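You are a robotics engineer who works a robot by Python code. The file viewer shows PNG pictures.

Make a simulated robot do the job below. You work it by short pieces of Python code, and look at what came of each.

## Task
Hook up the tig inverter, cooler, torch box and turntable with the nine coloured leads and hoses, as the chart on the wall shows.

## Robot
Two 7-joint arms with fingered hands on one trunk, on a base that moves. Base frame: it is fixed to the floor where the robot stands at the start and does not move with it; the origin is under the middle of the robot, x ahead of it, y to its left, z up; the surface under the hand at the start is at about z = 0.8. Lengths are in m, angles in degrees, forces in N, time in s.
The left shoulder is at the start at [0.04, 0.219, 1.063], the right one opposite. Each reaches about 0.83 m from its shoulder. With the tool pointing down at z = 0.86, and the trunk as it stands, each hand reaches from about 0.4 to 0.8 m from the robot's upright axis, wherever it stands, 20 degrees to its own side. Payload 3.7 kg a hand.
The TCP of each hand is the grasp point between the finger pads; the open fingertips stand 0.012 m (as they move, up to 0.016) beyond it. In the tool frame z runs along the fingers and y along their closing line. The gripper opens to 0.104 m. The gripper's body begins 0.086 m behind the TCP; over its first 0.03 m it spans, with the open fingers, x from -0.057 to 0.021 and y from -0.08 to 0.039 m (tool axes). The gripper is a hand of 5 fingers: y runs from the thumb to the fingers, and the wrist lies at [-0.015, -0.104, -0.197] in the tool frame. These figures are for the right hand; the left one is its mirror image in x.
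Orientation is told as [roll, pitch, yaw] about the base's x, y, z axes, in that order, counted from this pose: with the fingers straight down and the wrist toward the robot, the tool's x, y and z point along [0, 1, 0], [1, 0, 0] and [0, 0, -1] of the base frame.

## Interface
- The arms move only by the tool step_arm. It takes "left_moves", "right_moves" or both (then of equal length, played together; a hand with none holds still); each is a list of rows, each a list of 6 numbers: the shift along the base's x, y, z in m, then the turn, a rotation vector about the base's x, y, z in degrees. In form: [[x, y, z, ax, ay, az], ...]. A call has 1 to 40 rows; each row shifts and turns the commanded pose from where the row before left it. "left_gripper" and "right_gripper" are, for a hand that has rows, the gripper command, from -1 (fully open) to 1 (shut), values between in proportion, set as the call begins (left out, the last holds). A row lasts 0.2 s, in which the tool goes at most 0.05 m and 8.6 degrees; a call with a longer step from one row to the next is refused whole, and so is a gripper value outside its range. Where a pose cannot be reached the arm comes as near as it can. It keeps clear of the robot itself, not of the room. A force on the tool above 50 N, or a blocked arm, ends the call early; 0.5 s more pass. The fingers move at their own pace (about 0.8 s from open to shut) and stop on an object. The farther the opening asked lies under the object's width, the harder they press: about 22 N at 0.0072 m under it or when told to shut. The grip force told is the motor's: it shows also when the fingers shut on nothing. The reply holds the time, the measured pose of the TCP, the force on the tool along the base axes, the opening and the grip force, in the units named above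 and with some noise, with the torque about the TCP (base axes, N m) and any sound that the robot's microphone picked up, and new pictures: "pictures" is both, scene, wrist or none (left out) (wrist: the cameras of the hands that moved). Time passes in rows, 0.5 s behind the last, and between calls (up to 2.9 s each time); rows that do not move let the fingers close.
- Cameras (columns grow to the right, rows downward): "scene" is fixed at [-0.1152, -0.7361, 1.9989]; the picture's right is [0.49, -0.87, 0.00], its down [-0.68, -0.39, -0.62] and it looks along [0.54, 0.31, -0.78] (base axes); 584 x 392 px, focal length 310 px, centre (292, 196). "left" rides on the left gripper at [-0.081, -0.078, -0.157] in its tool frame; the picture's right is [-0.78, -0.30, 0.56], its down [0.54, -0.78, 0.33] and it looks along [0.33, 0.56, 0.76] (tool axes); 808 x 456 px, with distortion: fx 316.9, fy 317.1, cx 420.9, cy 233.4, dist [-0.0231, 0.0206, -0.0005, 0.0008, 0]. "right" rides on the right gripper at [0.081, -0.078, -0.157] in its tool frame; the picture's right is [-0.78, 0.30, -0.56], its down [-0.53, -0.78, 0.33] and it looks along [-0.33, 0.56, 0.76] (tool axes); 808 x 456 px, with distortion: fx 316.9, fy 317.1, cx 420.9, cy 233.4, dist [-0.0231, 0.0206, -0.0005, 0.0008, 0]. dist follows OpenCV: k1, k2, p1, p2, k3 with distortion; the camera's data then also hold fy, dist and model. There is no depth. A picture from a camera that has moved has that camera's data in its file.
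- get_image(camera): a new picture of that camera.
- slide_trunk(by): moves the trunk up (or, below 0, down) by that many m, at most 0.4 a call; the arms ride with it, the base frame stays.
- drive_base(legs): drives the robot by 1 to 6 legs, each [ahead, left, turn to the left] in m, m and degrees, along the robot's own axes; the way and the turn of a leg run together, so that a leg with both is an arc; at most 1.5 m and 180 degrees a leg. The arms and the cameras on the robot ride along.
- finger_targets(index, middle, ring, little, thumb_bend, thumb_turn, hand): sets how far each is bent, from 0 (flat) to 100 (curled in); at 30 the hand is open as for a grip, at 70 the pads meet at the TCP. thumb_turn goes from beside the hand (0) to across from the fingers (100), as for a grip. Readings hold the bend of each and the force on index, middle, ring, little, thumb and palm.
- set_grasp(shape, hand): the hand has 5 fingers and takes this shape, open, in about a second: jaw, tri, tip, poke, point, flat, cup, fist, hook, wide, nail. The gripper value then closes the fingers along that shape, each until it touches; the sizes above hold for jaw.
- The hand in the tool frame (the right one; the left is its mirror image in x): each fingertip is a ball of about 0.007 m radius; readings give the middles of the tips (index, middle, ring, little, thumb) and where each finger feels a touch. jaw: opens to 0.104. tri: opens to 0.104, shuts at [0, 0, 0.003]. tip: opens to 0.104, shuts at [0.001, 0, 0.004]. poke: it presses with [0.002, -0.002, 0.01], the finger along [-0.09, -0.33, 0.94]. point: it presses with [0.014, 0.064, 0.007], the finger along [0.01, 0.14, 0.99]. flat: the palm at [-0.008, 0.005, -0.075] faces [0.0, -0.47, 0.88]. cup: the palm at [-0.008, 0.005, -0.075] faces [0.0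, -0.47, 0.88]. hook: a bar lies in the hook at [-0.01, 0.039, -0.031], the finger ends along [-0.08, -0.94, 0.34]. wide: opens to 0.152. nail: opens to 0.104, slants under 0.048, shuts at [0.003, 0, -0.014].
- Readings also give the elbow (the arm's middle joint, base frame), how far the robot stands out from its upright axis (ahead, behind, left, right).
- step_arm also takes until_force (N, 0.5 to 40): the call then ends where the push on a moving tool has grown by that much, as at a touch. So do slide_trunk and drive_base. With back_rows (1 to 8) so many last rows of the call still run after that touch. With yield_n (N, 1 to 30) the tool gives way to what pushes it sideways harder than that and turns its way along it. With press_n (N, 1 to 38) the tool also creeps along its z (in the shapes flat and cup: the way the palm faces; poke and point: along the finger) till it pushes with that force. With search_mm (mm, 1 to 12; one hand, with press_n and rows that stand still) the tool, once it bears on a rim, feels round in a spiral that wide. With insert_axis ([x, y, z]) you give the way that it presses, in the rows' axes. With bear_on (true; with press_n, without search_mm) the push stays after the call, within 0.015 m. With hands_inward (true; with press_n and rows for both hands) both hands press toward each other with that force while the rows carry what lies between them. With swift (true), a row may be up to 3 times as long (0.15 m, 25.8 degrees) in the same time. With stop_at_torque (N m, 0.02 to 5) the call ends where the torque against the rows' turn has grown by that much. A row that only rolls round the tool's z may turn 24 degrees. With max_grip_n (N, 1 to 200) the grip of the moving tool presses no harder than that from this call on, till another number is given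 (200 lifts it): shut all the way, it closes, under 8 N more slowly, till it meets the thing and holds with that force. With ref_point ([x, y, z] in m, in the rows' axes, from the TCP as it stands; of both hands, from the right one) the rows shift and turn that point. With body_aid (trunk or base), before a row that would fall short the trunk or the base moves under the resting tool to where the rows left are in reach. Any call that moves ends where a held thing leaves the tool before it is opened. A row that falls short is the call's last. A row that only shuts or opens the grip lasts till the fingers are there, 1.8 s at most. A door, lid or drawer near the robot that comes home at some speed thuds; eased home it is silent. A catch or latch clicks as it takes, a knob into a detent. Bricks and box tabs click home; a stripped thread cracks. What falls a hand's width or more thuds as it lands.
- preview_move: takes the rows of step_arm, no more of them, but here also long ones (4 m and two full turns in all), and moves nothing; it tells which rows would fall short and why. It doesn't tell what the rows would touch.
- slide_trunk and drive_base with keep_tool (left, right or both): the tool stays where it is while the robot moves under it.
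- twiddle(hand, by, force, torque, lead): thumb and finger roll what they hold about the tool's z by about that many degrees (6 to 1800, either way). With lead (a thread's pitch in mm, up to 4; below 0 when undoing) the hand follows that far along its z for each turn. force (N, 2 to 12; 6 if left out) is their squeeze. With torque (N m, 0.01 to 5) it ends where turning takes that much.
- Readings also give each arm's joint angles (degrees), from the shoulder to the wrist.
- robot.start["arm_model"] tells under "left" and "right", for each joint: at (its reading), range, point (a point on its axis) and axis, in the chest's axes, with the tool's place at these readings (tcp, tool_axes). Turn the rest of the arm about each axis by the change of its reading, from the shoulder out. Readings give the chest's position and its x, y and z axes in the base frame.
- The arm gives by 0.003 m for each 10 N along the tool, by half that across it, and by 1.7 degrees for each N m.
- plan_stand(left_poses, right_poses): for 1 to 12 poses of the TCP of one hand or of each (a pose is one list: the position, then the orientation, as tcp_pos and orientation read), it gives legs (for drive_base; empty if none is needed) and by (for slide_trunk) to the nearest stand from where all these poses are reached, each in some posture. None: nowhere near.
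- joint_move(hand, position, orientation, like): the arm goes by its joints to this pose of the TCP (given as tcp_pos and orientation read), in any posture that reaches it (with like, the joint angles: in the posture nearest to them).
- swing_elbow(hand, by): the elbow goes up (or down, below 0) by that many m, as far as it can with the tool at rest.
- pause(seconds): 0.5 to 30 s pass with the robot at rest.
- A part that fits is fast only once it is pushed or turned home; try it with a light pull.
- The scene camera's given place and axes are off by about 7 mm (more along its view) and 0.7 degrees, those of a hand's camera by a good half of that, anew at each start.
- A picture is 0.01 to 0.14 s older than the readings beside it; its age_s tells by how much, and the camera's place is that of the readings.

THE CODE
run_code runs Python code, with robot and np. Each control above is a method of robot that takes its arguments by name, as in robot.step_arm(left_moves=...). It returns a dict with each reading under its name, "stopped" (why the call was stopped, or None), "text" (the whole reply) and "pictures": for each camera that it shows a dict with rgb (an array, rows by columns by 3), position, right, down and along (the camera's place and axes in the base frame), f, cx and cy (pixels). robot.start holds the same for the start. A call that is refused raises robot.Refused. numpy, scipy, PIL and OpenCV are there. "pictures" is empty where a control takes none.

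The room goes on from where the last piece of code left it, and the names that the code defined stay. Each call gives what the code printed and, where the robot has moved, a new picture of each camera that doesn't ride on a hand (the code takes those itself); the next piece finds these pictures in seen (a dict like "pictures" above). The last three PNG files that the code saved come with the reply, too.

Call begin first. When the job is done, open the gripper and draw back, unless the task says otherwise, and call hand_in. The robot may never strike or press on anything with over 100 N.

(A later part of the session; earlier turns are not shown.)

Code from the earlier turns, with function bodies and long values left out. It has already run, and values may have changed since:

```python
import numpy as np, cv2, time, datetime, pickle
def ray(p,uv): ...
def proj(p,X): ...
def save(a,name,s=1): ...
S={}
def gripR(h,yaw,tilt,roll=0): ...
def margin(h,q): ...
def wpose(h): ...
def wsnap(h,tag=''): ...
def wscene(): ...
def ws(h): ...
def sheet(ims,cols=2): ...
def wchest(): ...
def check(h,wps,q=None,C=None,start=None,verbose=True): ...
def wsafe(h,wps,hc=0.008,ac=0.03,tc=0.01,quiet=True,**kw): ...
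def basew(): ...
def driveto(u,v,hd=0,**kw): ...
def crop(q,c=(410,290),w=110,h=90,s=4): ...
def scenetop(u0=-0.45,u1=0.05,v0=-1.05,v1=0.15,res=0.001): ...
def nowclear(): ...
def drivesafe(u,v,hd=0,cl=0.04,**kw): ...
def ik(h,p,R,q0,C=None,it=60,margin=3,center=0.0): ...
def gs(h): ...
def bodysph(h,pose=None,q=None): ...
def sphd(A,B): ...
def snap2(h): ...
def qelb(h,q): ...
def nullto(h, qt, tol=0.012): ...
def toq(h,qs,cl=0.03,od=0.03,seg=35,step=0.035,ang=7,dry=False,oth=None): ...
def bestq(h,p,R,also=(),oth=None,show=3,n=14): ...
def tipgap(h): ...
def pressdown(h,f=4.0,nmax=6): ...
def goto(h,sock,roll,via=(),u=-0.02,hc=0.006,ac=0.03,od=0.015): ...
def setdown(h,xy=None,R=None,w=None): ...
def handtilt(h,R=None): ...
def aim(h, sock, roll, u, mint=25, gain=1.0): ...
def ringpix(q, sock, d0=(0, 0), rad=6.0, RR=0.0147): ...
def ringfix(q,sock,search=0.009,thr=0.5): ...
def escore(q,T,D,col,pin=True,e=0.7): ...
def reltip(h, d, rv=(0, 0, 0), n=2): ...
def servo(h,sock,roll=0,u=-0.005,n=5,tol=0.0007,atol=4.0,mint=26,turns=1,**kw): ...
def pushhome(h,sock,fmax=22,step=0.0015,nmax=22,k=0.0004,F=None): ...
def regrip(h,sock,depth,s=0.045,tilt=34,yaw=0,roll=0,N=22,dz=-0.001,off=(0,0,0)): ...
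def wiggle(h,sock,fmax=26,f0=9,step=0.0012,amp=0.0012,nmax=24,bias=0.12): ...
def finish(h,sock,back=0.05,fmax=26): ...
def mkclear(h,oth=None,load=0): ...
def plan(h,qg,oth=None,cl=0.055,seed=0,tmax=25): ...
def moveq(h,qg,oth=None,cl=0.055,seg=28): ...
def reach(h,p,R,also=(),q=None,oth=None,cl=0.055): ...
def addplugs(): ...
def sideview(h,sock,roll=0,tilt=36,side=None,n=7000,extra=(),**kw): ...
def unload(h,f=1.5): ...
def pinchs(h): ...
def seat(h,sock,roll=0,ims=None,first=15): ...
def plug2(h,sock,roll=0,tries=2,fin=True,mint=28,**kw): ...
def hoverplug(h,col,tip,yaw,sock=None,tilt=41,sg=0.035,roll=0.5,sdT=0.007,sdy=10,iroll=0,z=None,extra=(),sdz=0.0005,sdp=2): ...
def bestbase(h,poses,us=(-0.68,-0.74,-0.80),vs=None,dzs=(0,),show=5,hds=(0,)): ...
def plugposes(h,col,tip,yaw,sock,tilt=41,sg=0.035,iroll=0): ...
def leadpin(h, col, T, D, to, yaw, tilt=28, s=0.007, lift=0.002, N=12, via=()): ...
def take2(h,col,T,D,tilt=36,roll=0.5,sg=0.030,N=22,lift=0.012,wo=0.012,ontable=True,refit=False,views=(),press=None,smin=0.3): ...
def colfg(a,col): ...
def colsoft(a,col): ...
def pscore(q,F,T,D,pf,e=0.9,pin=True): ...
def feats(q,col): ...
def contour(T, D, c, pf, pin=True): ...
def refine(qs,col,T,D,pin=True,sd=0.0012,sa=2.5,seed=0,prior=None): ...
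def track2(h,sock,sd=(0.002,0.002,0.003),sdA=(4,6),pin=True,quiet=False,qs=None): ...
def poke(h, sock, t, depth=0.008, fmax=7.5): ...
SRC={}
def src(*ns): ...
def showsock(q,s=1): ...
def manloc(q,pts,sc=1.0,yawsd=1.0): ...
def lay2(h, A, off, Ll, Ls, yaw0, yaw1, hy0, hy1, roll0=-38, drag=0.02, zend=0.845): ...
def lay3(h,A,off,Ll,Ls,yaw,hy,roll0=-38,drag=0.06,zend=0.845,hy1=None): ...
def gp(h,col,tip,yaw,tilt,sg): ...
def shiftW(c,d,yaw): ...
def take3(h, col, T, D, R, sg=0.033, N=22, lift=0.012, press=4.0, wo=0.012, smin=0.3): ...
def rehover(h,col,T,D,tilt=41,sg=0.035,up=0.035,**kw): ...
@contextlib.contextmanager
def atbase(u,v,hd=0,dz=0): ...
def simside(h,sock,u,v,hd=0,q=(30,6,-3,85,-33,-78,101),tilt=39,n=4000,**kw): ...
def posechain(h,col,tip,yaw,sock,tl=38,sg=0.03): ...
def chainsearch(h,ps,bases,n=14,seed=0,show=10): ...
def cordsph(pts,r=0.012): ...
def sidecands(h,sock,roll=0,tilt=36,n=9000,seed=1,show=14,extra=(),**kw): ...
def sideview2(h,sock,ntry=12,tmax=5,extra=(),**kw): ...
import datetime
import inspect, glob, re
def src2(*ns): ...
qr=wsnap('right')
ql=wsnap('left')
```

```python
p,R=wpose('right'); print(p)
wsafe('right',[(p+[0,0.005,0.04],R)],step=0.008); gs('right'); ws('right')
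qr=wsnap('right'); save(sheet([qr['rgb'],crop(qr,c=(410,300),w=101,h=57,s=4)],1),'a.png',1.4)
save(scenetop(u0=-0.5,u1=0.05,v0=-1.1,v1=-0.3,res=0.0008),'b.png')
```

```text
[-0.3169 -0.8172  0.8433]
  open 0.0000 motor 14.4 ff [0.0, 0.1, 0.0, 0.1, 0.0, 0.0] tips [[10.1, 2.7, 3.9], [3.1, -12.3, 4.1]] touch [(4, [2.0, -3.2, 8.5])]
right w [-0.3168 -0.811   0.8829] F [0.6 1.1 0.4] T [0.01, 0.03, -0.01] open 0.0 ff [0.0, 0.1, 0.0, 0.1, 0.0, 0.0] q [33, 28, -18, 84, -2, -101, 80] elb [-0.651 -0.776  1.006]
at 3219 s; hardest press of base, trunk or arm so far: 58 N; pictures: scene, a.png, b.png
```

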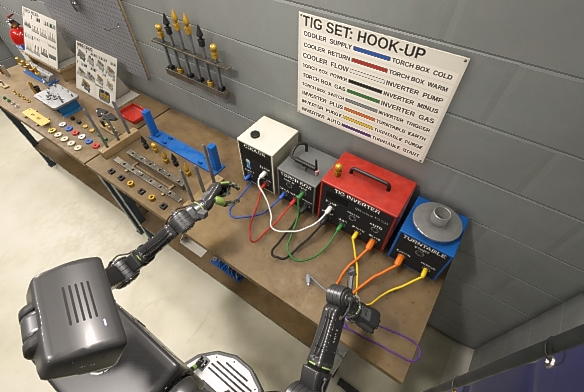

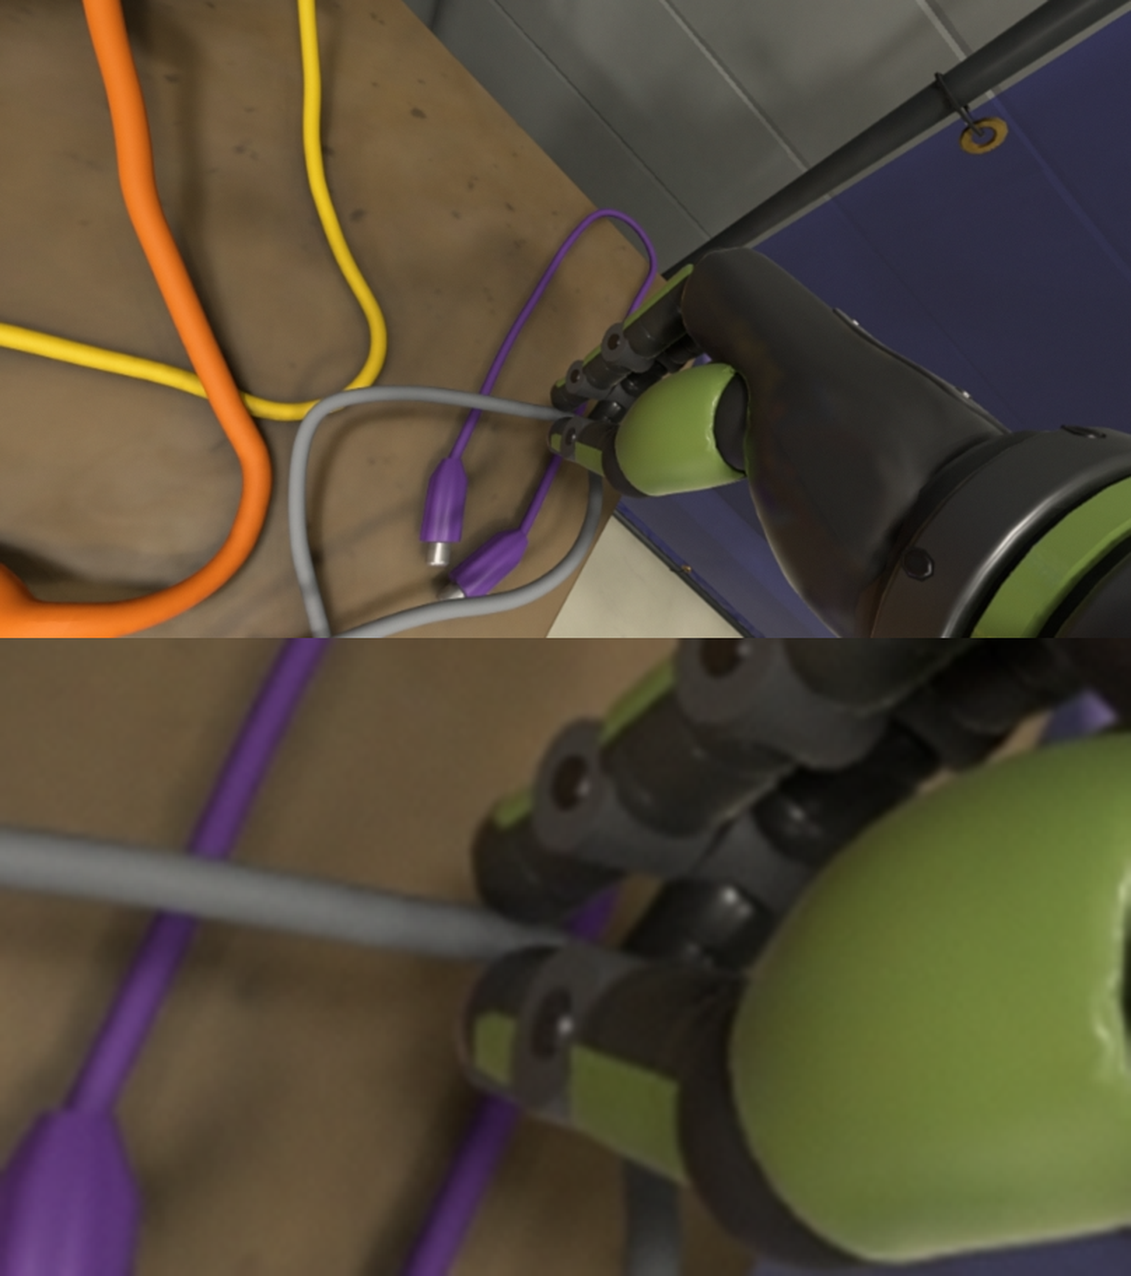

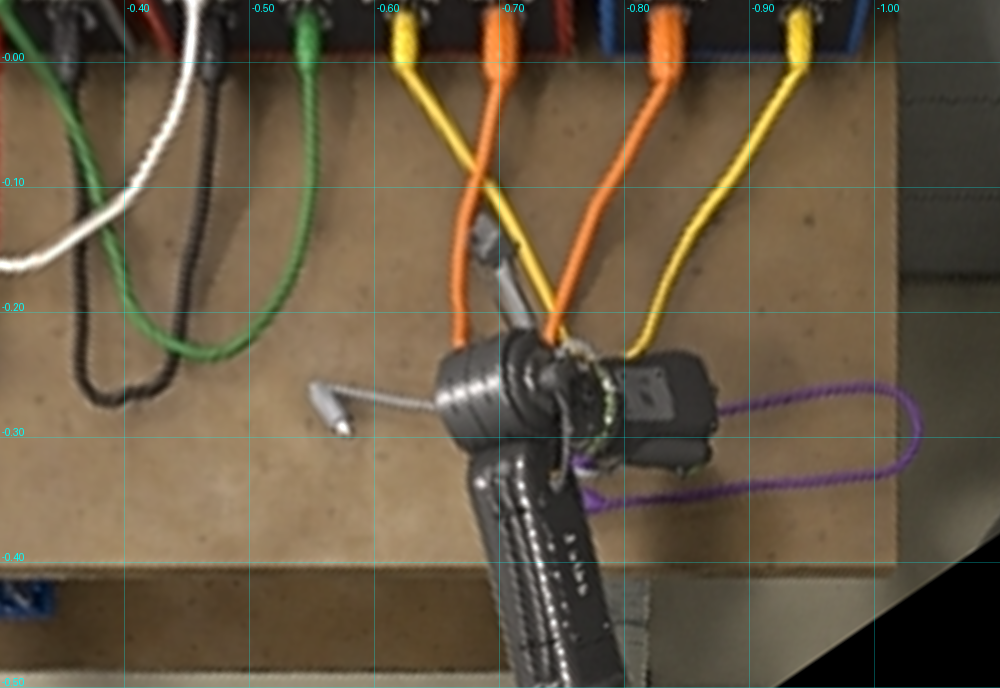

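```python
print(wpose('left')[0], basew())
p,R=wpose('right')
W=[(np.array([-0.32,-0.75,0.93]),gripR('right',16,5,0)),(np.array([-0.325,-0.65,0.96]),gripR('right',16,8,0)),(np.array([-0.33,-0.52,0.95]),gripR('right',16,8,0)),(np.array([-0.335,-0.40,0.90]),gripR('right',16,8,0)),(np.array([-0.335,-0.30,0.85]),gripR('right',16,8,0))]
c=check('right',W); oth=bodysph('left')
for k in range(1,6):
    c=check('right',W[:k],verbose=False); print(k,np.round(c['q']),round(sphd(bodysph('right',W[k-1],c['q']),oth),3))
for tip,yaw in [((-0.33,-0.58),-90),((-0.33,-0.48),-90),((-0.28,-0.58),-45)]:
    print(tip,yaw); bestbase('left',plugposes('left','grey',tip,yaw,'SWITCH',sg=0.032),us=(-0.70,-0.76,-0.82),vs=[-0.35,-0.42,-0.5,-0.56,-0.62],show=3)
```

```text
[-0.2543 -0.2119  1.0873] (np.float64(-0.8600368234799654), np.float64(-0.41625797738066683), np.float64(0.0020815739083050984))
check right hand (0.075, 'curl', 'table') arm (0.194, 'fore', 'table') tip (0.039, 'tcp', 'table') ikerr 0.043 margin 1 q2max 27 [62, -22, -81, 38, 28, -103, 139]
1 [  36.   24.  -21.   92.   -5. -111.   81.] 0.335
2 [  34.   -2.  -11.   97.  -35. -114.   68.] 0.234
3 [  34.  -18.  -18.   87.  -46. -114.   78.] 0.108
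4 [  40.  -22.  -34.   64.  -32. -114.  104.] 0.037
5 [  62.  -22.  -81.   38.   28. -103.  139.] -0.016
(-0.33, -0.58) -90
   48.9 base -0.70 -0.56 dz 0.00 hd 0 margin 20 arm 0.098 trunk 0.044 [5, 31, -42, 124, 16, -52, 69]
   46.9 base -0.70 -0.62 dz 0.00 hd 0 margin 18 arm 0.097 trunk 0.040 [-4, 34, -27, 126, 29, -50, 54]
   39.5 base -0.70 -0.50 dz 0.00 hd 0 margin 16 arm 0.098 trunk 0.013 [8, 21, -48, 120, 8, -57, 71]
(-0.33, -0.48) -90
   49.6 base -0.70 -0.62 dz 0.00 hd 0 margin 21 arm 0.098 trunk 0.076 [-1, 64, -34, 123, 41, -26, 64]
   47.5 base -0.70 -0.56 dz 0.00 hd 0 margin 19 arm 0.098 trunk 0.052 [0, 51, -34, 125, 31, -38, 66]
   43.3 base -0.70 -0.50 dz 0.00 hd 0 margin 16 arm 0.098 trunk 0.030 [3, 38, -39, 125, 22, -48, 68]
(-0.28, -0.58) -45
   32.7 base -0.70 -0.62 dz 0.00 hd 0 margin 19 arm 0.097 trunk -0.032 [-10, 8, -36, 125, -34, -71, 95]
   30.1 base -0.70 -0.56 dz 0.00 hd 0 margin 22 arm 0.098 trunk -0.063 [-7, 1, -44, 119, -41, -74, 99]
   23.4 base -0.76 -0.62 dz 0.00 hd 0 margin 3 arm 0.099 trunk -0.003 [0, 7, -34, 117, -27, -71, 94]
at 3219 s; hardest press of base, trunk or arm so far: 58 N; pictures: none, as the robot has not moved
```

```python
W=[(np.array([-0.32,-0.75,0.93]),gripR('right',16,8,0)),(np.array([-0.325,-0.66,0.96]),gripR('right',16,15,0)),(np.array([-0.33,-0.60,0.96]),gripR('right',16,20,0))]
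wsafe('right',W,step=0.012,quiet=False); gs('right'); ws('right')
qr=wsnap('right'); save(qr['rgb'],'a.png',1.4)
save(scenetop(u0=-0.5,u1=0.05,v0=-1.1,v1=-0.3,res=0.0008),'b.png')
```

```text
check right hand (0.121, 'curl', 'table') arm (0.214, 'fore', 'table') tip (0.083, 'tcp', 'table') ikerr 0.000 margin 1 q2max 27 [30, 4, -24, 104, -26, -114, 87]
  open 0.0000 motor 13.9 ff [0.1, 0.0, 0.0, 0.1, 0.0, 0.0] tips [[10.1, 2.7, 3.9], [3.1, -12.3, 4.1]] touch [(4, [2.0, -3.2, 8.5])]
right w [-0.3285 -0.599   0.9596] F [ 0.5 -0.2 -0.4] T [0.01, 0.03, -0.02] open 0.0 ff [0.1, 0.0, 0.0, 0.1, 0.0, 0.0] q [31, 5, -26, 104, -24, -115, 90] elb [-0.641 -0.652  0.972]
at 3225 s; hardest press of base, trunk or arm so far: 58 N; pictures: scene, a.png, b.png
```

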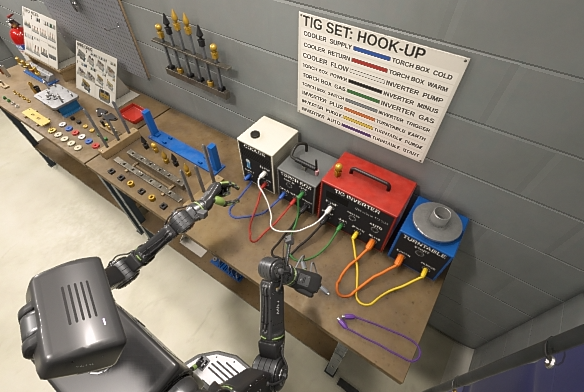

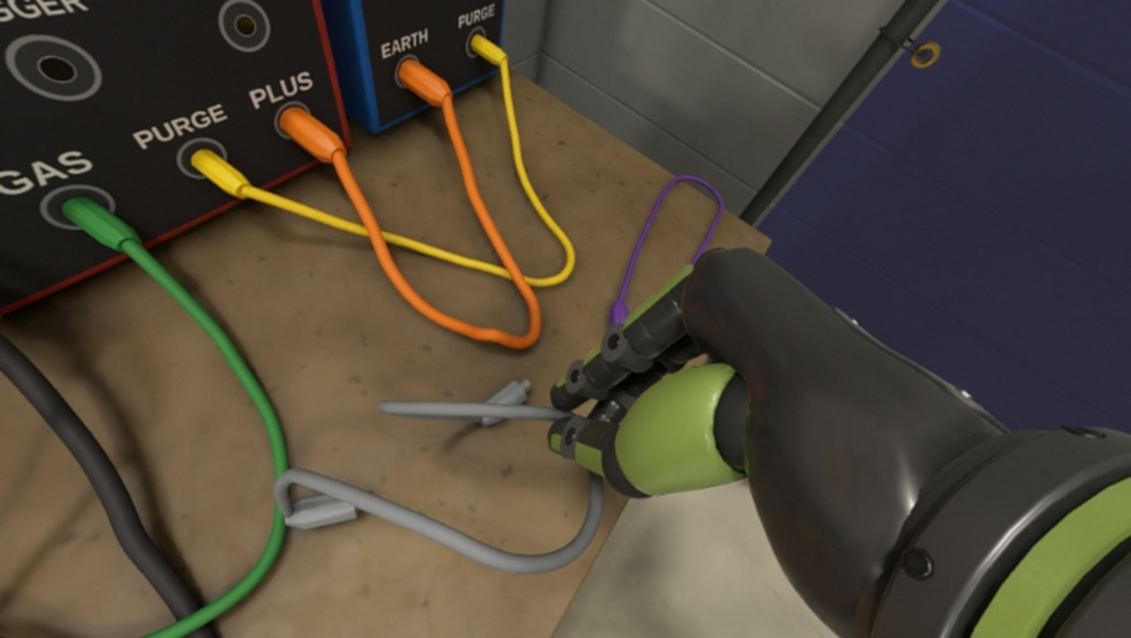

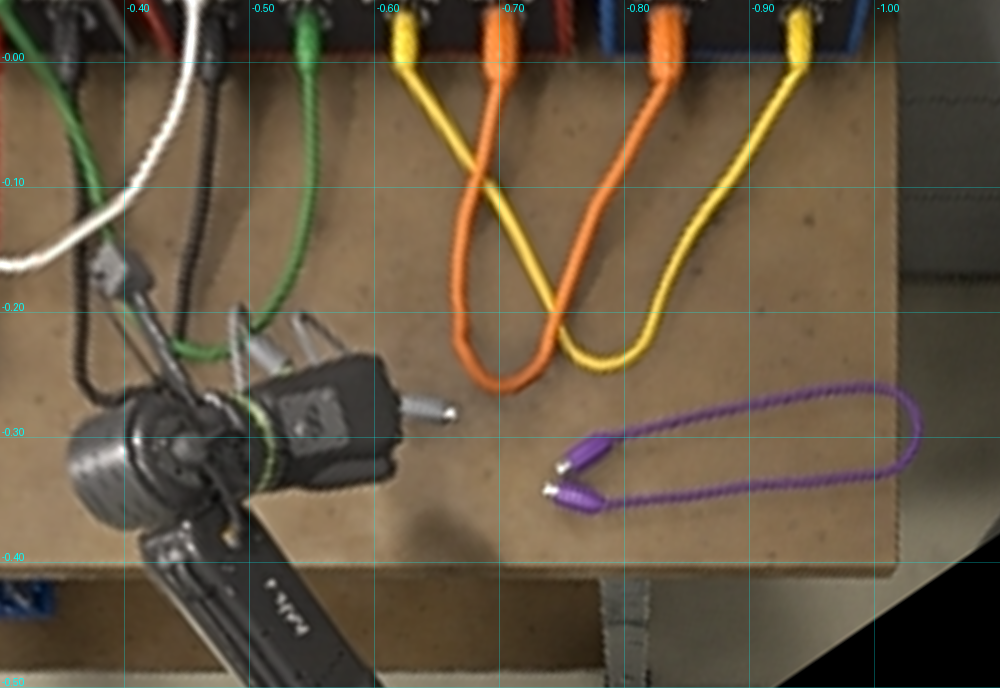

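```python
wsafe('right',[(np.array([-0.345,-0.60,0.93]),gripR('right',16,22,0))],step=0.012)
u0,v0,h0=basew()
drivesafe(u0,v0+0.14,0); gs('right'); ws('right')
wsafe('right',[(wpose('right')[0]+[0,0,-0.03],wpose('right')[1])],step=0.012)
qr=wsnap('right'); save(qr['rgb'],'a.png',1.4)
save(scenetop(u0=-0.5,u1=0.05,v0=-0.9,v1=-0.1,res=0.0008),'b.png')
```

```text
drive clearance (0.07, 'left knuck', 'rod3')
base [-0.866 -0.273  0.502]
  open 0.0000 motor 14.1 ff [0.1, 0.0, 0.1, 0.1, 0.1, 0.0] tips [[10.1, 2.7, 3.9], [3.1, -12.3, 4.1]] touch [(4, [2.0, -3.2, 8.5])]
right w [-0.3452 -0.4564  0.931 ] F [ 0.4  0.5 -0.3] T [-0.02, -0.01, 0.02] open 0.0 ff [0.1, 0.0, 0.1, 0.1, 0.1, 0.0] q [25, 7, -26, 107, -25, -111, 93] elb [-0.673 -0.518  0.951]
at 3229 s; hardest press of base, trunk or arm so far: 58 N; pictures: scene, a.png, b.png
```

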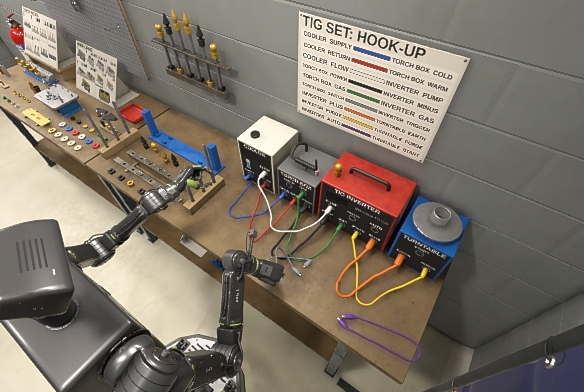

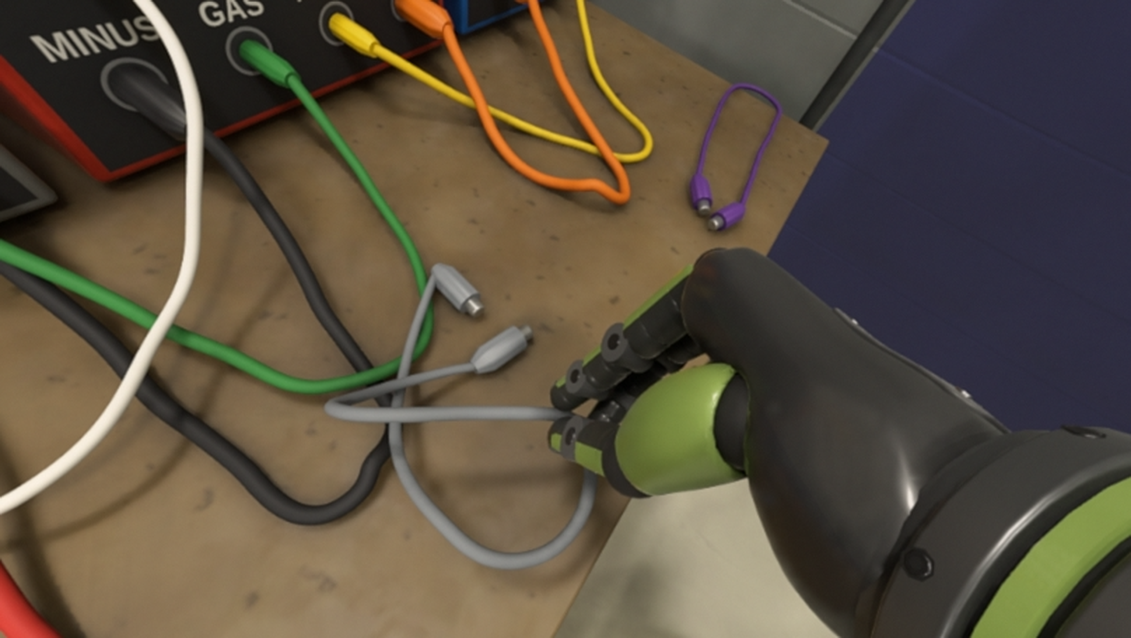

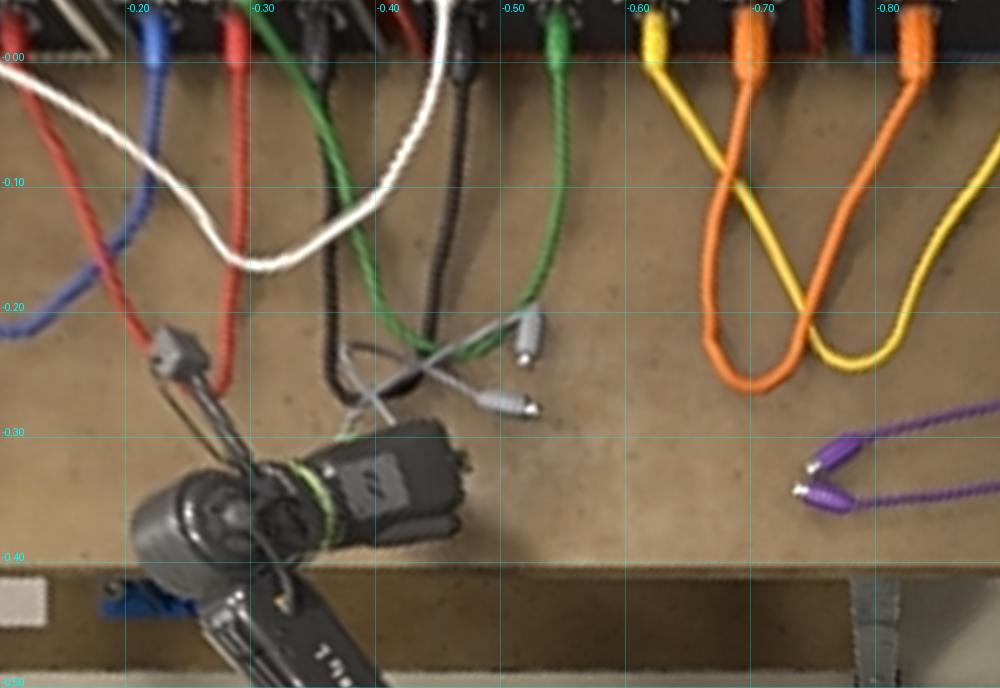

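```python
qs=wscene(); 
save(crop(qs,c=(295,265),w=45,h=35,s=12),'b.png')
print(wpose('right')[0])
for nm,uv in dict(t2=(530,332),r2=(476,366),t1=(478,312),r1=(437,268),k2=(328,408),rear=(520,562),cross=(398,385)).items():
    r=ray(qr,np.array(uv)/1.4); c=qr['position']
    print(nm,[ (z,(c+r*(z-c[2])/r[2])[:2].round(3).tolist(),((proj(qs,c+r*(z-c[2])/r[2])-[250,230])*12).round(0).tolist()) for z in (0.81,0.84,0.87)])
```

```text
[-0.345  -0.4582  0.8995]
t2 [(0.81, [-0.28, -0.521], [580.0, 528.0]), (0.84, [-0.288, -0.505], [529.0, 483.0]), (0.87, [-0.296, -0.489], [475.0, 436.0])]
r2 [(0.81, [-0.269, -0.477], [493.0, 437.0]), (0.84, [-0.278, -0.466], [450.0, 401.0]), (0.87, [-0.287, -0.455], [406.0, 364.0])]
t1 [(0.81, [-0.243, -0.509], [613.0, 427.0]), (0.84, [-0.255, -0.495], [559.0, 392.0]), (0.87, [-0.267, -0.48], [503.0, 356.0])]
r1 [(0.81, [-0.196, -0.518], [706.0, 341.0]), (0.84, [-0.214, -0.503], [645.0, 314.0]), (0.87, [-0.231, -0.487], [580.0, 287.0])]
k2 [(0.81, [-0.223, -0.403], [396.0, 231.0]), (0.84, [-0.237, -0.401], [363.0, 216.0]), (0.87, [-0.252, -0.398], [330.0, 199.0])]
rear [(0.81, [-0.363, -0.404], [159.0, 535.0]), (0.84, [-0.361, -0.401], [148.0, 489.0]), (0.87, [-0.36, -0.398], [136.0, 442.0])]
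cross [(0.81, [-0.242, -0.438], [444.0, 319.0]), (0.84, [-0.254, -0.431], [406.0, 295.0]), (0.87, [-0.266, -0.424], [368.0, 270.0])]
at 3229 s; hardest press of base, trunk or arm so far: 58 N; pictures: b.png
```

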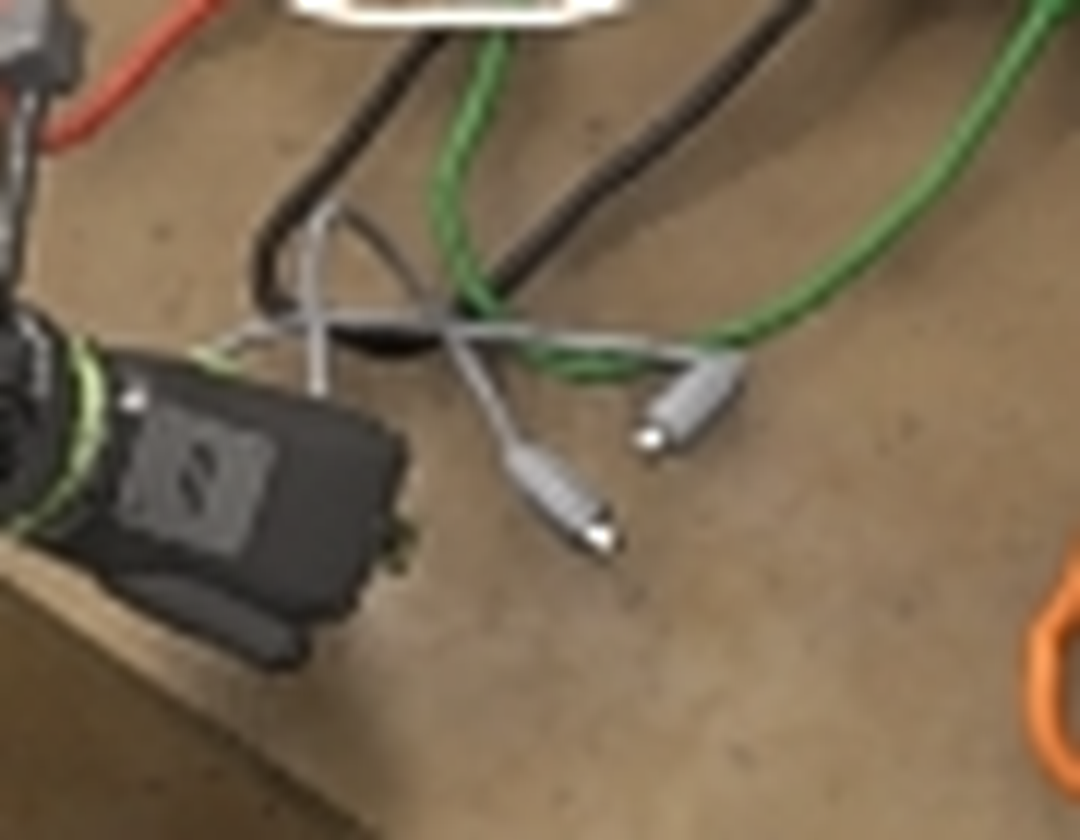

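```python
save(crop(qr,c=(300,280),w=90,h=70,s=6),'a.png')
```

```text
at 3229 s; hardest press of base, trunk or arm so far: 58 N; pictures: a.png
```

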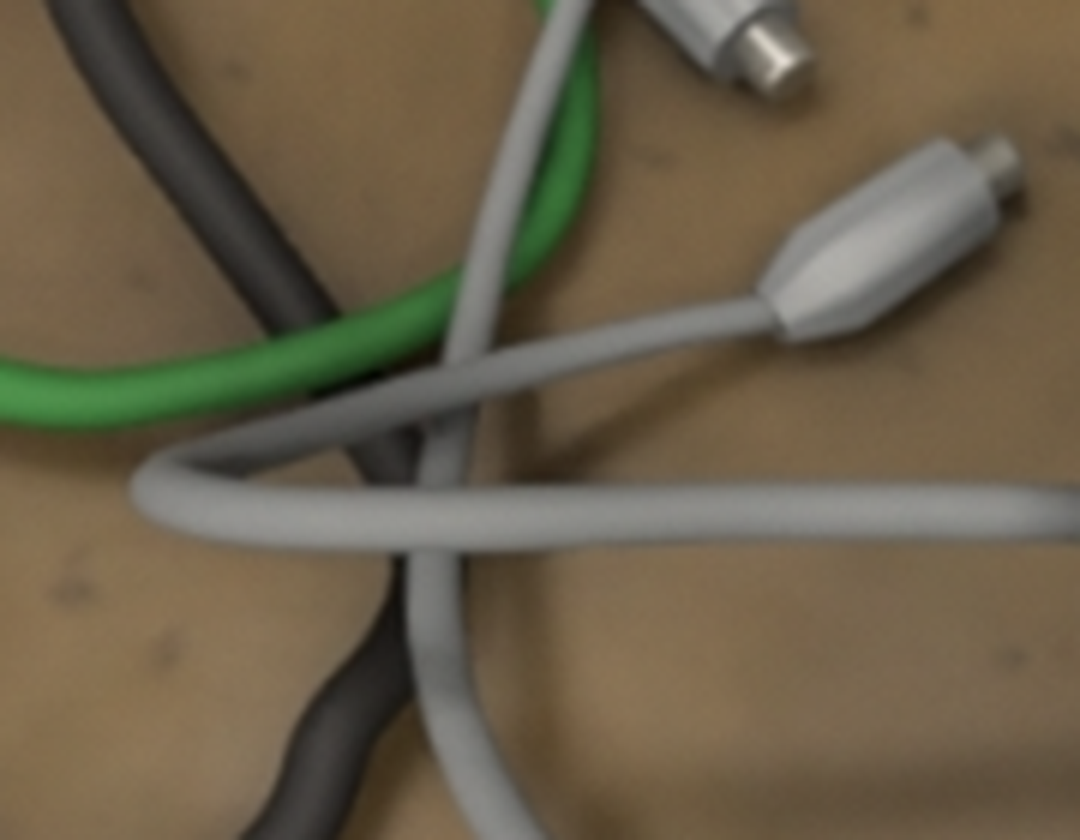

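```python
moveq('left',[6,10,-22,125,0,-30,40],bodysph('right'))
print(wpose('left')[0],nowclear())
for dv in (0.1,0.16,0.2):
  with atbase(basew()[0],basew()[1]+dv):
    for yw in (0,-20,-40):
        try:
            q,e,pts=ik('right',np.array([-0.36,-0.28,0.84]),gripR('right',yw,25,0),np.array(S['right_joint angles']),wchest(),it=60,margin=1); print(dv,yw,np.round(q),round(e,4),margin('right',q))
        except Exception as ex: print(ex)
```

```text
way [[6, 10, -22, 125, 0, -30, 40]]
left w [-0.3559 -0.2318  1.081 ] F [0.3 0.4 0.1] T [0.04, 0.0, 0.01] open 0.0332 ff [0.1, 0.0, 0.0, 0.0, 0.0, 0.1] q [8, 14, -24, 125, -5, -30, 49] elb [-0.763  0.021  0.928]
[-0.3559 -0.2318  1.081 ] {'left': ((0.26, 'fore', 'table'), (0.236, 'knuck', 'rod3')), 'right': ((0.215, 'fore', 'table'), (0.116, 'curl', 'table'))}
0.1 0 [  21.   -8.  -33.   85.  -40. -106.  120.] 0.0 9.32548742727164
0.1 -20 [  27.  -16.  -26.   71.  -46. -113.  134.] 0.0 2.2009396370518033
0.1 -40 [  37.  -22.  -15.   51.  -47. -114.  153.] 0.0158 1.0
0.16 0 [  18.   -1.  -29.   92.  -37. -104.  115.] 0.0 11.132199675495457
0.16 -20 [  24.   -9.  -24.   79.  -43. -112.  129.] 0.0001 2.9557561351251707
0.16 -40 [  31.  -21.   -7.   64.  -57. -113.  141.] 0.0001 1.9113552495905282
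0.2 0 [  17.    3.  -25.   96.  -34. -102.  113.] 0.0 12.83199342081683
0.2 -20 [  23.   -5.  -22.   84.  -41. -111.  126.] 0.0001 4.12715047799108
0.2 -40 [  30.  -15.   -8.   69.  -53. -114.  138.] 0.0001 1.1408015693735223
at 3232 s; hardest press of base, trunk or arm so far: 58 N; pictures: scene
```

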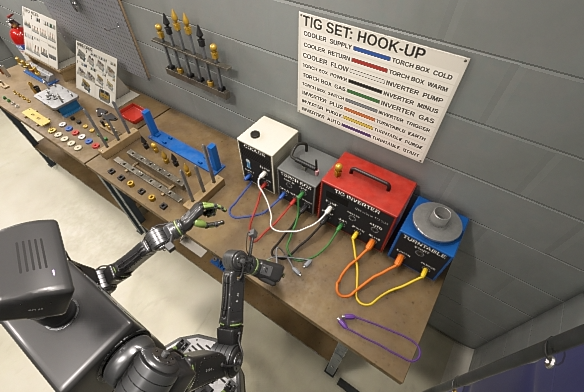

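```python
wsafe('right',[(np.array([-0.355,-0.458,0.89]),gripR('right',-15,28,0))],step=0.012,ang=5,quiet=False)
u0,v0,h0=basew()
drivesafe(u0,v0+0.17,0); gs('right'); ws('right')
wsafe('right',[(wpose('right')[0]+[0,0,-0.03],wpose('right')[1])],step=0.012)
qr=wsnap('right'); save(qr['rgb'],'a.png',1.4)
save(scenetop(u0=-0.5,u1=0.05,v0=-0.9,v1=-0.1,res=0.0008),'b.png')
```

```text
check right hand (0.102, 'curl', 'table') arm (0.193, 'fore', 'table') tip (0.079, 'tcp', 'table') ikerr 0.000 margin 1 q2max 5 [24, -5, -24, 91, -44, -114, 119]
drive clearance (0.071, 'right tcp', 'table')
base [-0.858 -0.095 -0.298]
  open 0.0000 motor 13.9 ff [0.0, 0.1, 0.0, 0.1, 0.0, 0.0] tips [[10.1, 2.7, 3.9], [3.1, -12.3, 4.1]] touch [(4, [2.0, -3.2, 8.5])]
right w [-0.3551 -0.2866  0.889 ] F [-0.2  0.5  0. ] T [0.01, 0.02, -0.03] open 0.0 ff [0.0, 0.1, 0.0, 0.1, 0.0, 0.0] q [24, -4, -26, 92, -43, -116, 121] elb [-0.676 -0.286  0.952]
at 3238 s; hardest press of base, trunk or arm so far: 58 N; pictures: scene, a.png, b.png
```

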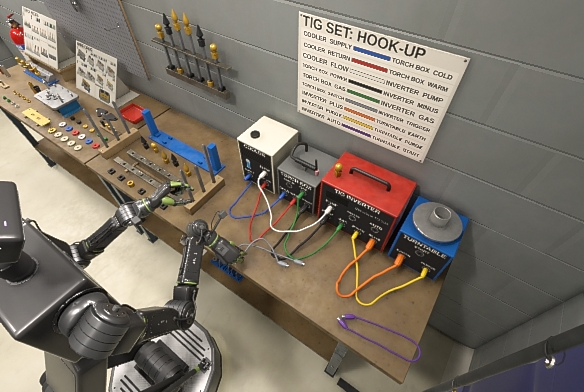

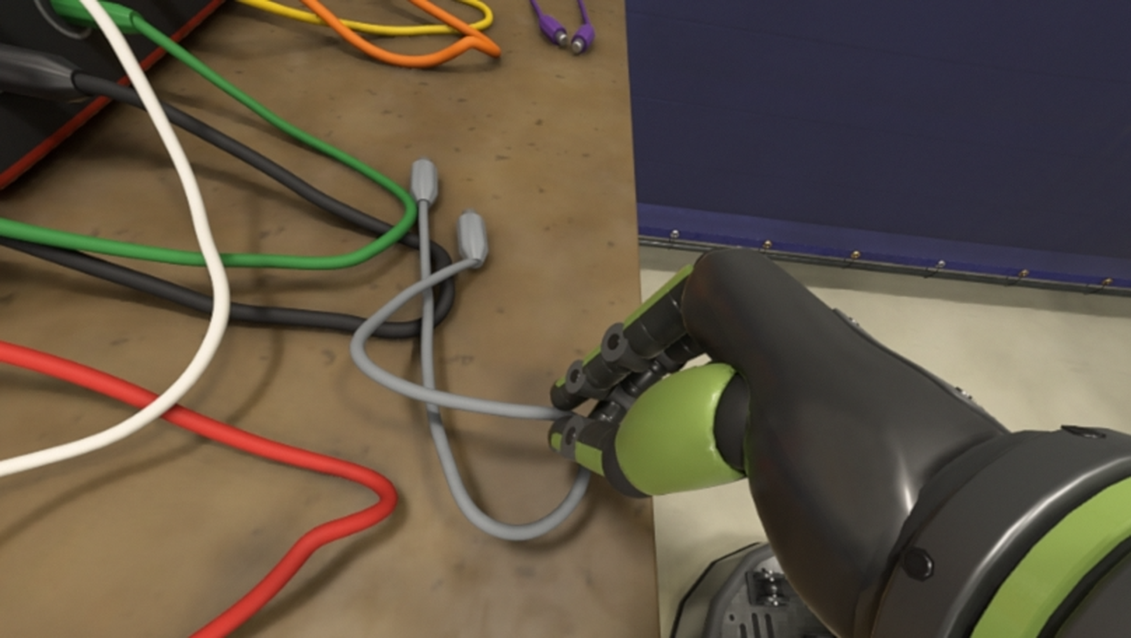

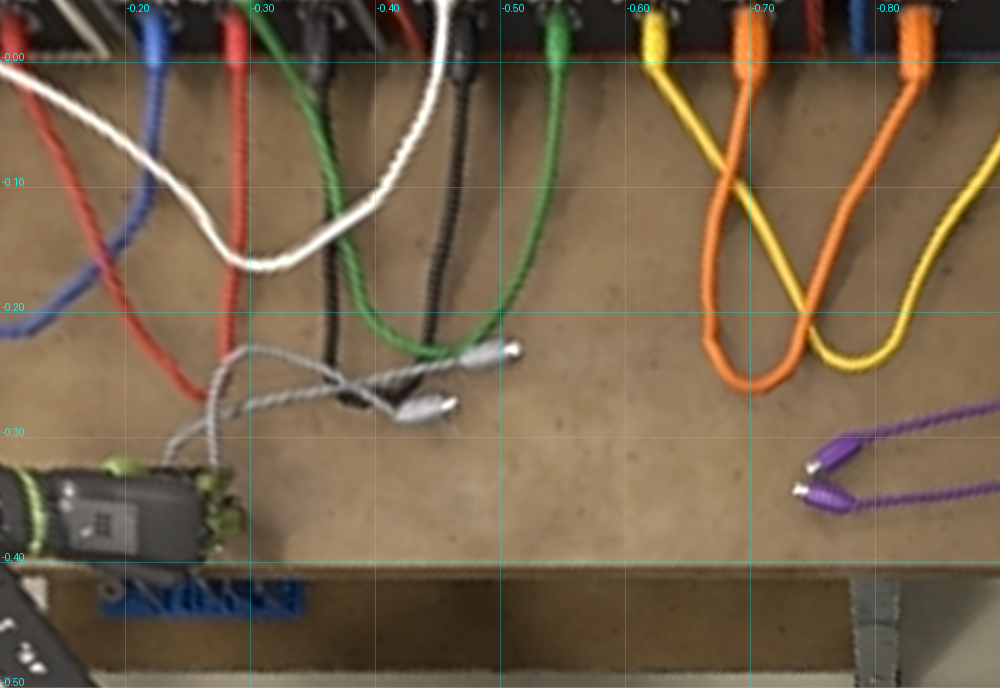

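```python
wsafe('right',[(np.array([-0.40,-0.30,0.875]),gripR('right',-20,30,0)),(np.array([-0.465,-0.32,0.875]),gripR('right',-25,30,0))],step=0.012,ang=5,quiet=False)
gs('right')
qr=wsnap('right'); save(qr['rgb'],'a.png',1.4)
save(scenetop(u0=-0.5,u1=0.05,v0=-0.9,v1=-0.1,res=0.0008),'b.png')
```

```text
check right hand (0.076, 'curl', 'table') arm (0.176, 'fore', 'table') tip (0.054, 'tcp', 'table') ikerr 0.000 margin 1 q2max 0 [4, -9, -20, 110, -60, -114, 119]
  open 0.0000 motor 13.9 ff [0.1, 0.1, 0.0, 0.0, 0.0, 0.0] tips [[10.1, 2.7, 3.9], [3.1, -12.3, 4.1]] touch [(4, [2.0, -3.2, 8.5])]
at 3241 s; hardest press of base, trunk or arm so far: 58 N; pictures: scene, a.png, b.png
```

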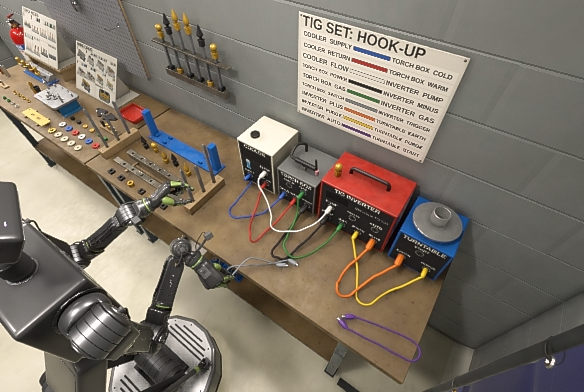

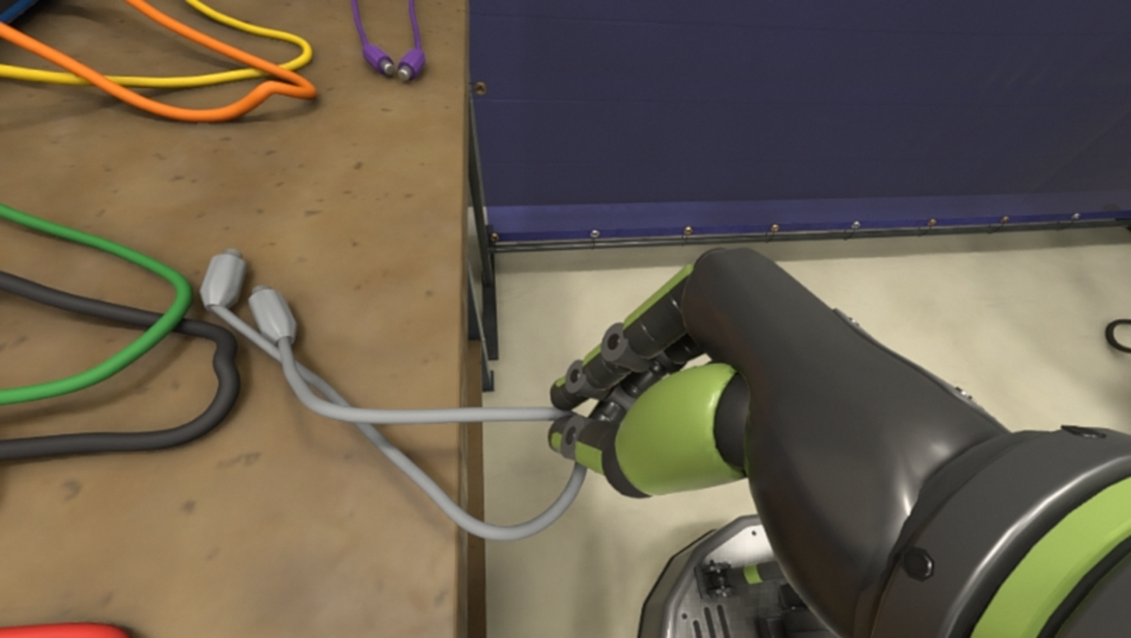

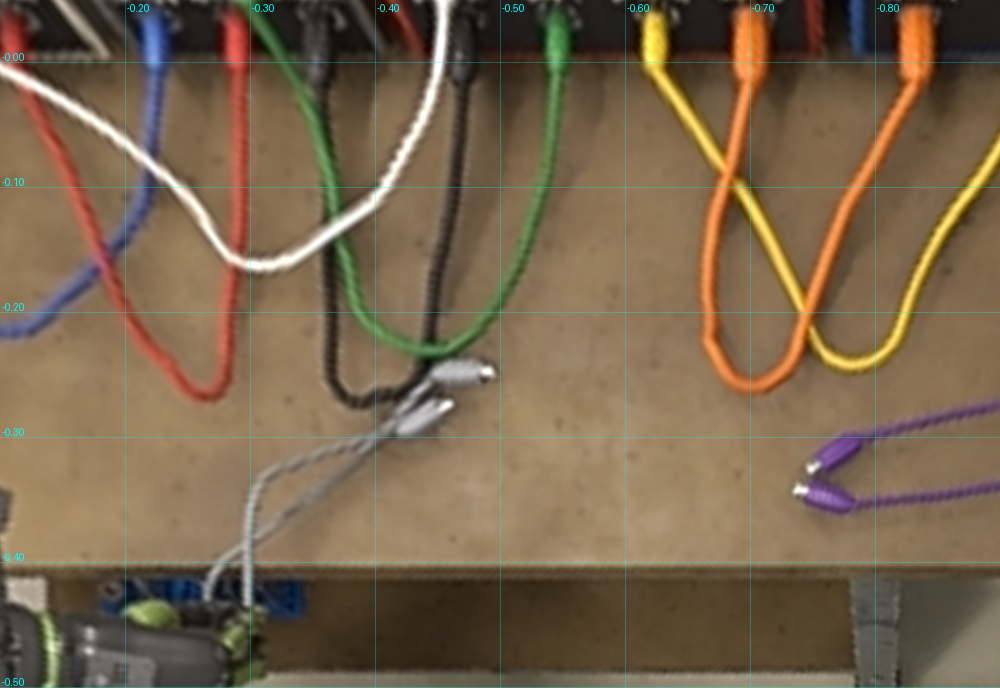

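```python
wsafe('right',[(np.array([-0.44,-0.33,0.95]),gripR('right',-15,30,0)),(np.array([-0.455,-0.31,0.99]),gripR('right',-10,30,0))],step=0.012,ang=5,quiet=False)
gs('right')
qr=wsnap('right'); save(qr['rgb'],'a.png',1.4)
save(scenetop(u0=-0.5,u1=0.05,v0=-0.9,v1=-0.1,res=0.0008),'b.png')
```

```text
check right hand (0.137, 'thumb', 'table') arm (0.231, 'fore', 'table') tip (0.101, 'tcp', 'table') ikerr 0.000 margin 1 q2max 0 [11, -17, -19, 126, -68, -114, 86]
PREVIEW: right hand would fall short: row 5, 6, 7, 8, 9, 10, 11 (row 5: the arm would meet the robot's body; short by 0.007 m and 1.0 degrees; the last pose is in reach with the trunk moved by -0.1 m; with body_aid the robot looks for a place from which the rows are in reach)
right fingertips at the last pose, as now bent (base frame): [[0.233, -0.234, 0.99], [0.216, -0.225, 0.981], [0.17, -0.215, 1.033], [0.157, -0.212, 1.031], [0.229, -0.218, 0.986]]
Traceback (most recent call last):
  File "code357", line 1, in <module>
    wsafe('right',[(np.array([-0.44,-0.33,0.95]),gripR('right',-15,30,0)),(np.array([-0.455,-0.31,0.99]),gripR('right',-10,30,0))],step=0.012,ang=5,quiet=False)
    ~~~~~^^^^^^^^^^^^^^^^^^^^^^^^^^^^^^^^^^^^^^^^^^^^^^^^^^^^^^^^^^^^^^^^^^^^^^^^^^^^^^^^^^^^^^^^^^^^^^^^^^^^^^^^^^^^^^^^^^^^^^^^^^^^^^^^^^^^^^^^^^^^^^^^^^^^^^^
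RuntimeError: not in reach
at 3241 s; hardest press of base, trunk or arm so far: 58 N; pictures: scene
```

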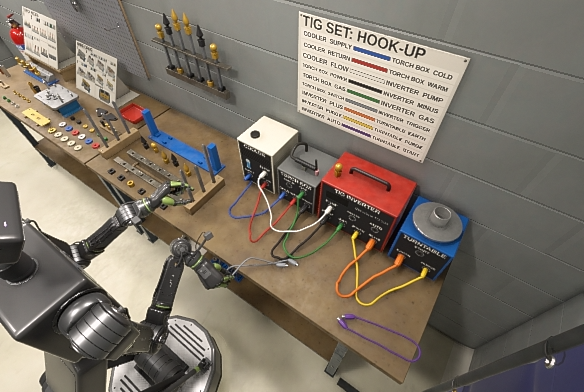

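```python
u0,v0,h0=basew()
r=driveto(u0-0.10,v0+0.02,0,keep_tool='right'); print(r.get('stopped')); ws('right')
wsafe('right',[(np.array([-0.44,-0.33,0.95]),gripR('right',-15,30,0)),(np.array([-0.455,-0.31,0.99]),gripR('right',-10,30,0))],step=0.012,ang=5,quiet=False)
gs('right')
qr=wsnap('right'); save(qr['rgb'],'a.png',1.4)
save(scenetop(u0=-0.5,u1=0.05,v0=-0.9,v1=-0.1,res=0.0008),'b.png')
```

```text
base [-0.96  -0.078 -0.098]
None
right w [-0.466  -0.318   0.8763] F [0.6 0.  0.1] T [-0.02, 0.0, -0.04] open 0.0 ff [0.0, 0.0, 0.0, 0.1, 0.1, 0.1] q [20, -9, -13, 91, -53, -110, 121] elb [-0.79  -0.246  0.944]
check right hand (0.137, 'thumb', 'table') arm (0.232, 'fore', 'table') tip (0.101, 'tcp', 'table') ikerr 0.000 margin 1 q2max 0 [26, -9, -14, 107, -53, -114, 94]
  open 0.0000 motor 14.3 ff [0.0, 0.0, 0.0, 0.1, 0.1, 0.1] tips [[10.1, 2.7, 3.9], [3.1, -12.3, 4.1]] touch [(4, [2.0, -3.2, 8.5])]
at 3247 s; hardest press of base, trunk or arm so far: 58 N; pictures: scene, a.png, b.png
```

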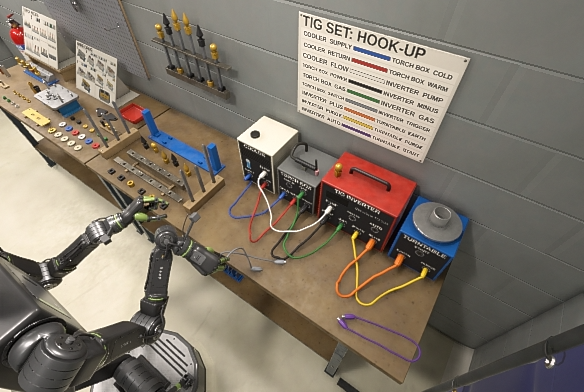

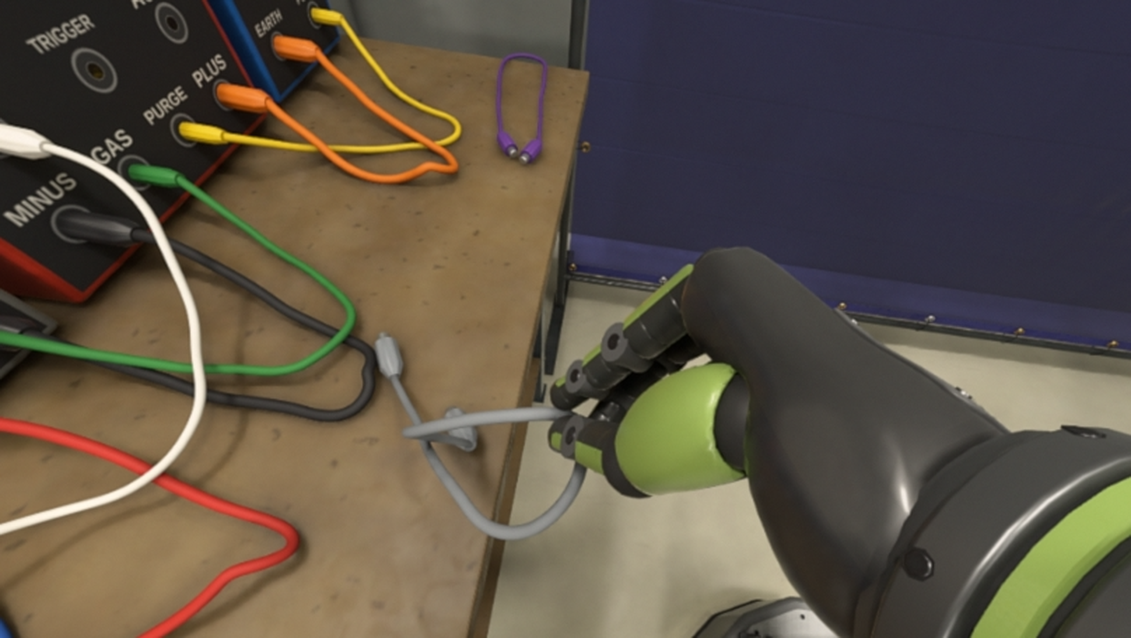

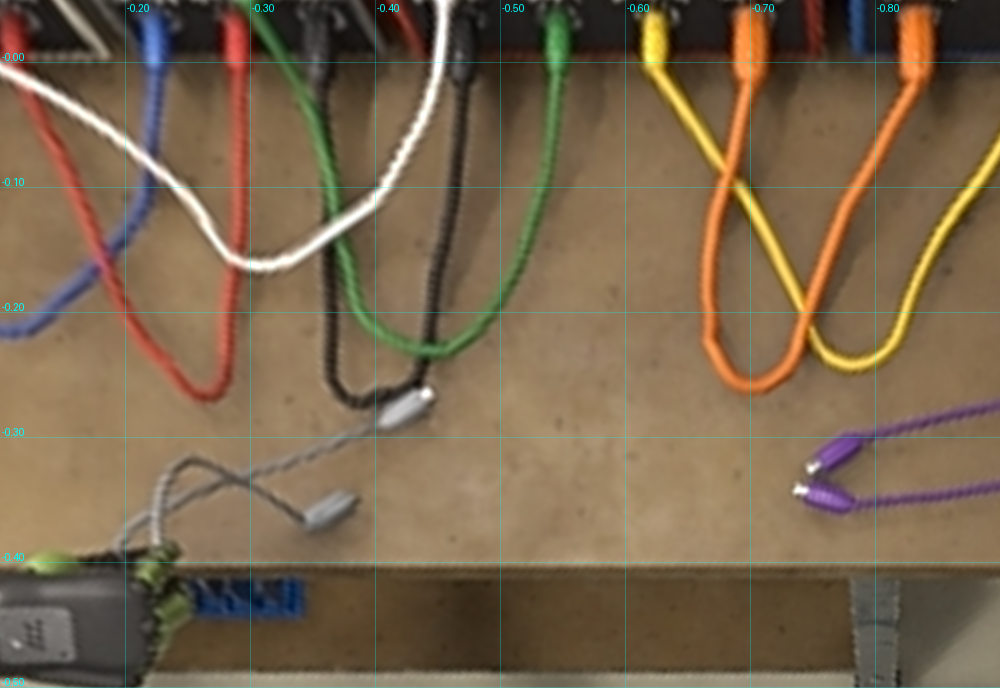

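```python
wsafe('right',[(np.array([-0.50,-0.27,1.0]),gripR('right',-10,30,0))],step=0.012,ang=5,quiet=False)
gs('right')
qr=wsnap('right'); save(qr['rgb'],'a.png',1.4)
save(scenetop(u0=-0.5,u1=0.05,v0=-0.9,v1=-0.1,res=0.0008),'b.png')
```

```text
check right hand (0.229, 'curl', 'table') arm (0.314, 'fore', 'table') tip (0.193, 'tcp', 'table') ikerr 0.000 margin 1 q2max 0 [20, -18, -17, 114, -66, -114, 89]
PREVIEW: right hand would fall short: row 3, 4, 5, 6 (row 3: the arm would meet the robot's body; short by 0.01 m and 0.0 degrees; the last pose is in reach with the trunk moved by -0.1 m; with body_aid the robot looks for a place from which the rows are in reach)
right fingertips at the last pose, as now bent (base frame): [[0.188, -0.196, 1.002], [0.171, -0.187, 0.994], [0.125, -0.178, 1.045], [0.112, -0.175, 1.043], [0.184, -0.18, 0.998]]
Traceback (most recent call last):
  File "code359", line 1, in <module>
    wsafe('right',[(np.array([-0.50,-0.27,1.0]),gripR('right',-10,30,0))],step=0.012,ang=5,quiet=False)
    ~~~~~^^^^^^^^^^^^^^^^^^^^^^^^^^^^^^^^^^^^^^^^^^^^^^^^^^^^^^^^^^^^^^^^^^^^^^^^^^^^^^^^^^^^^^^^^^^^^^
RuntimeError: not in reach
at 3247 s; hardest press of base, trunk or arm so far: 58 N; pictures: scene
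```

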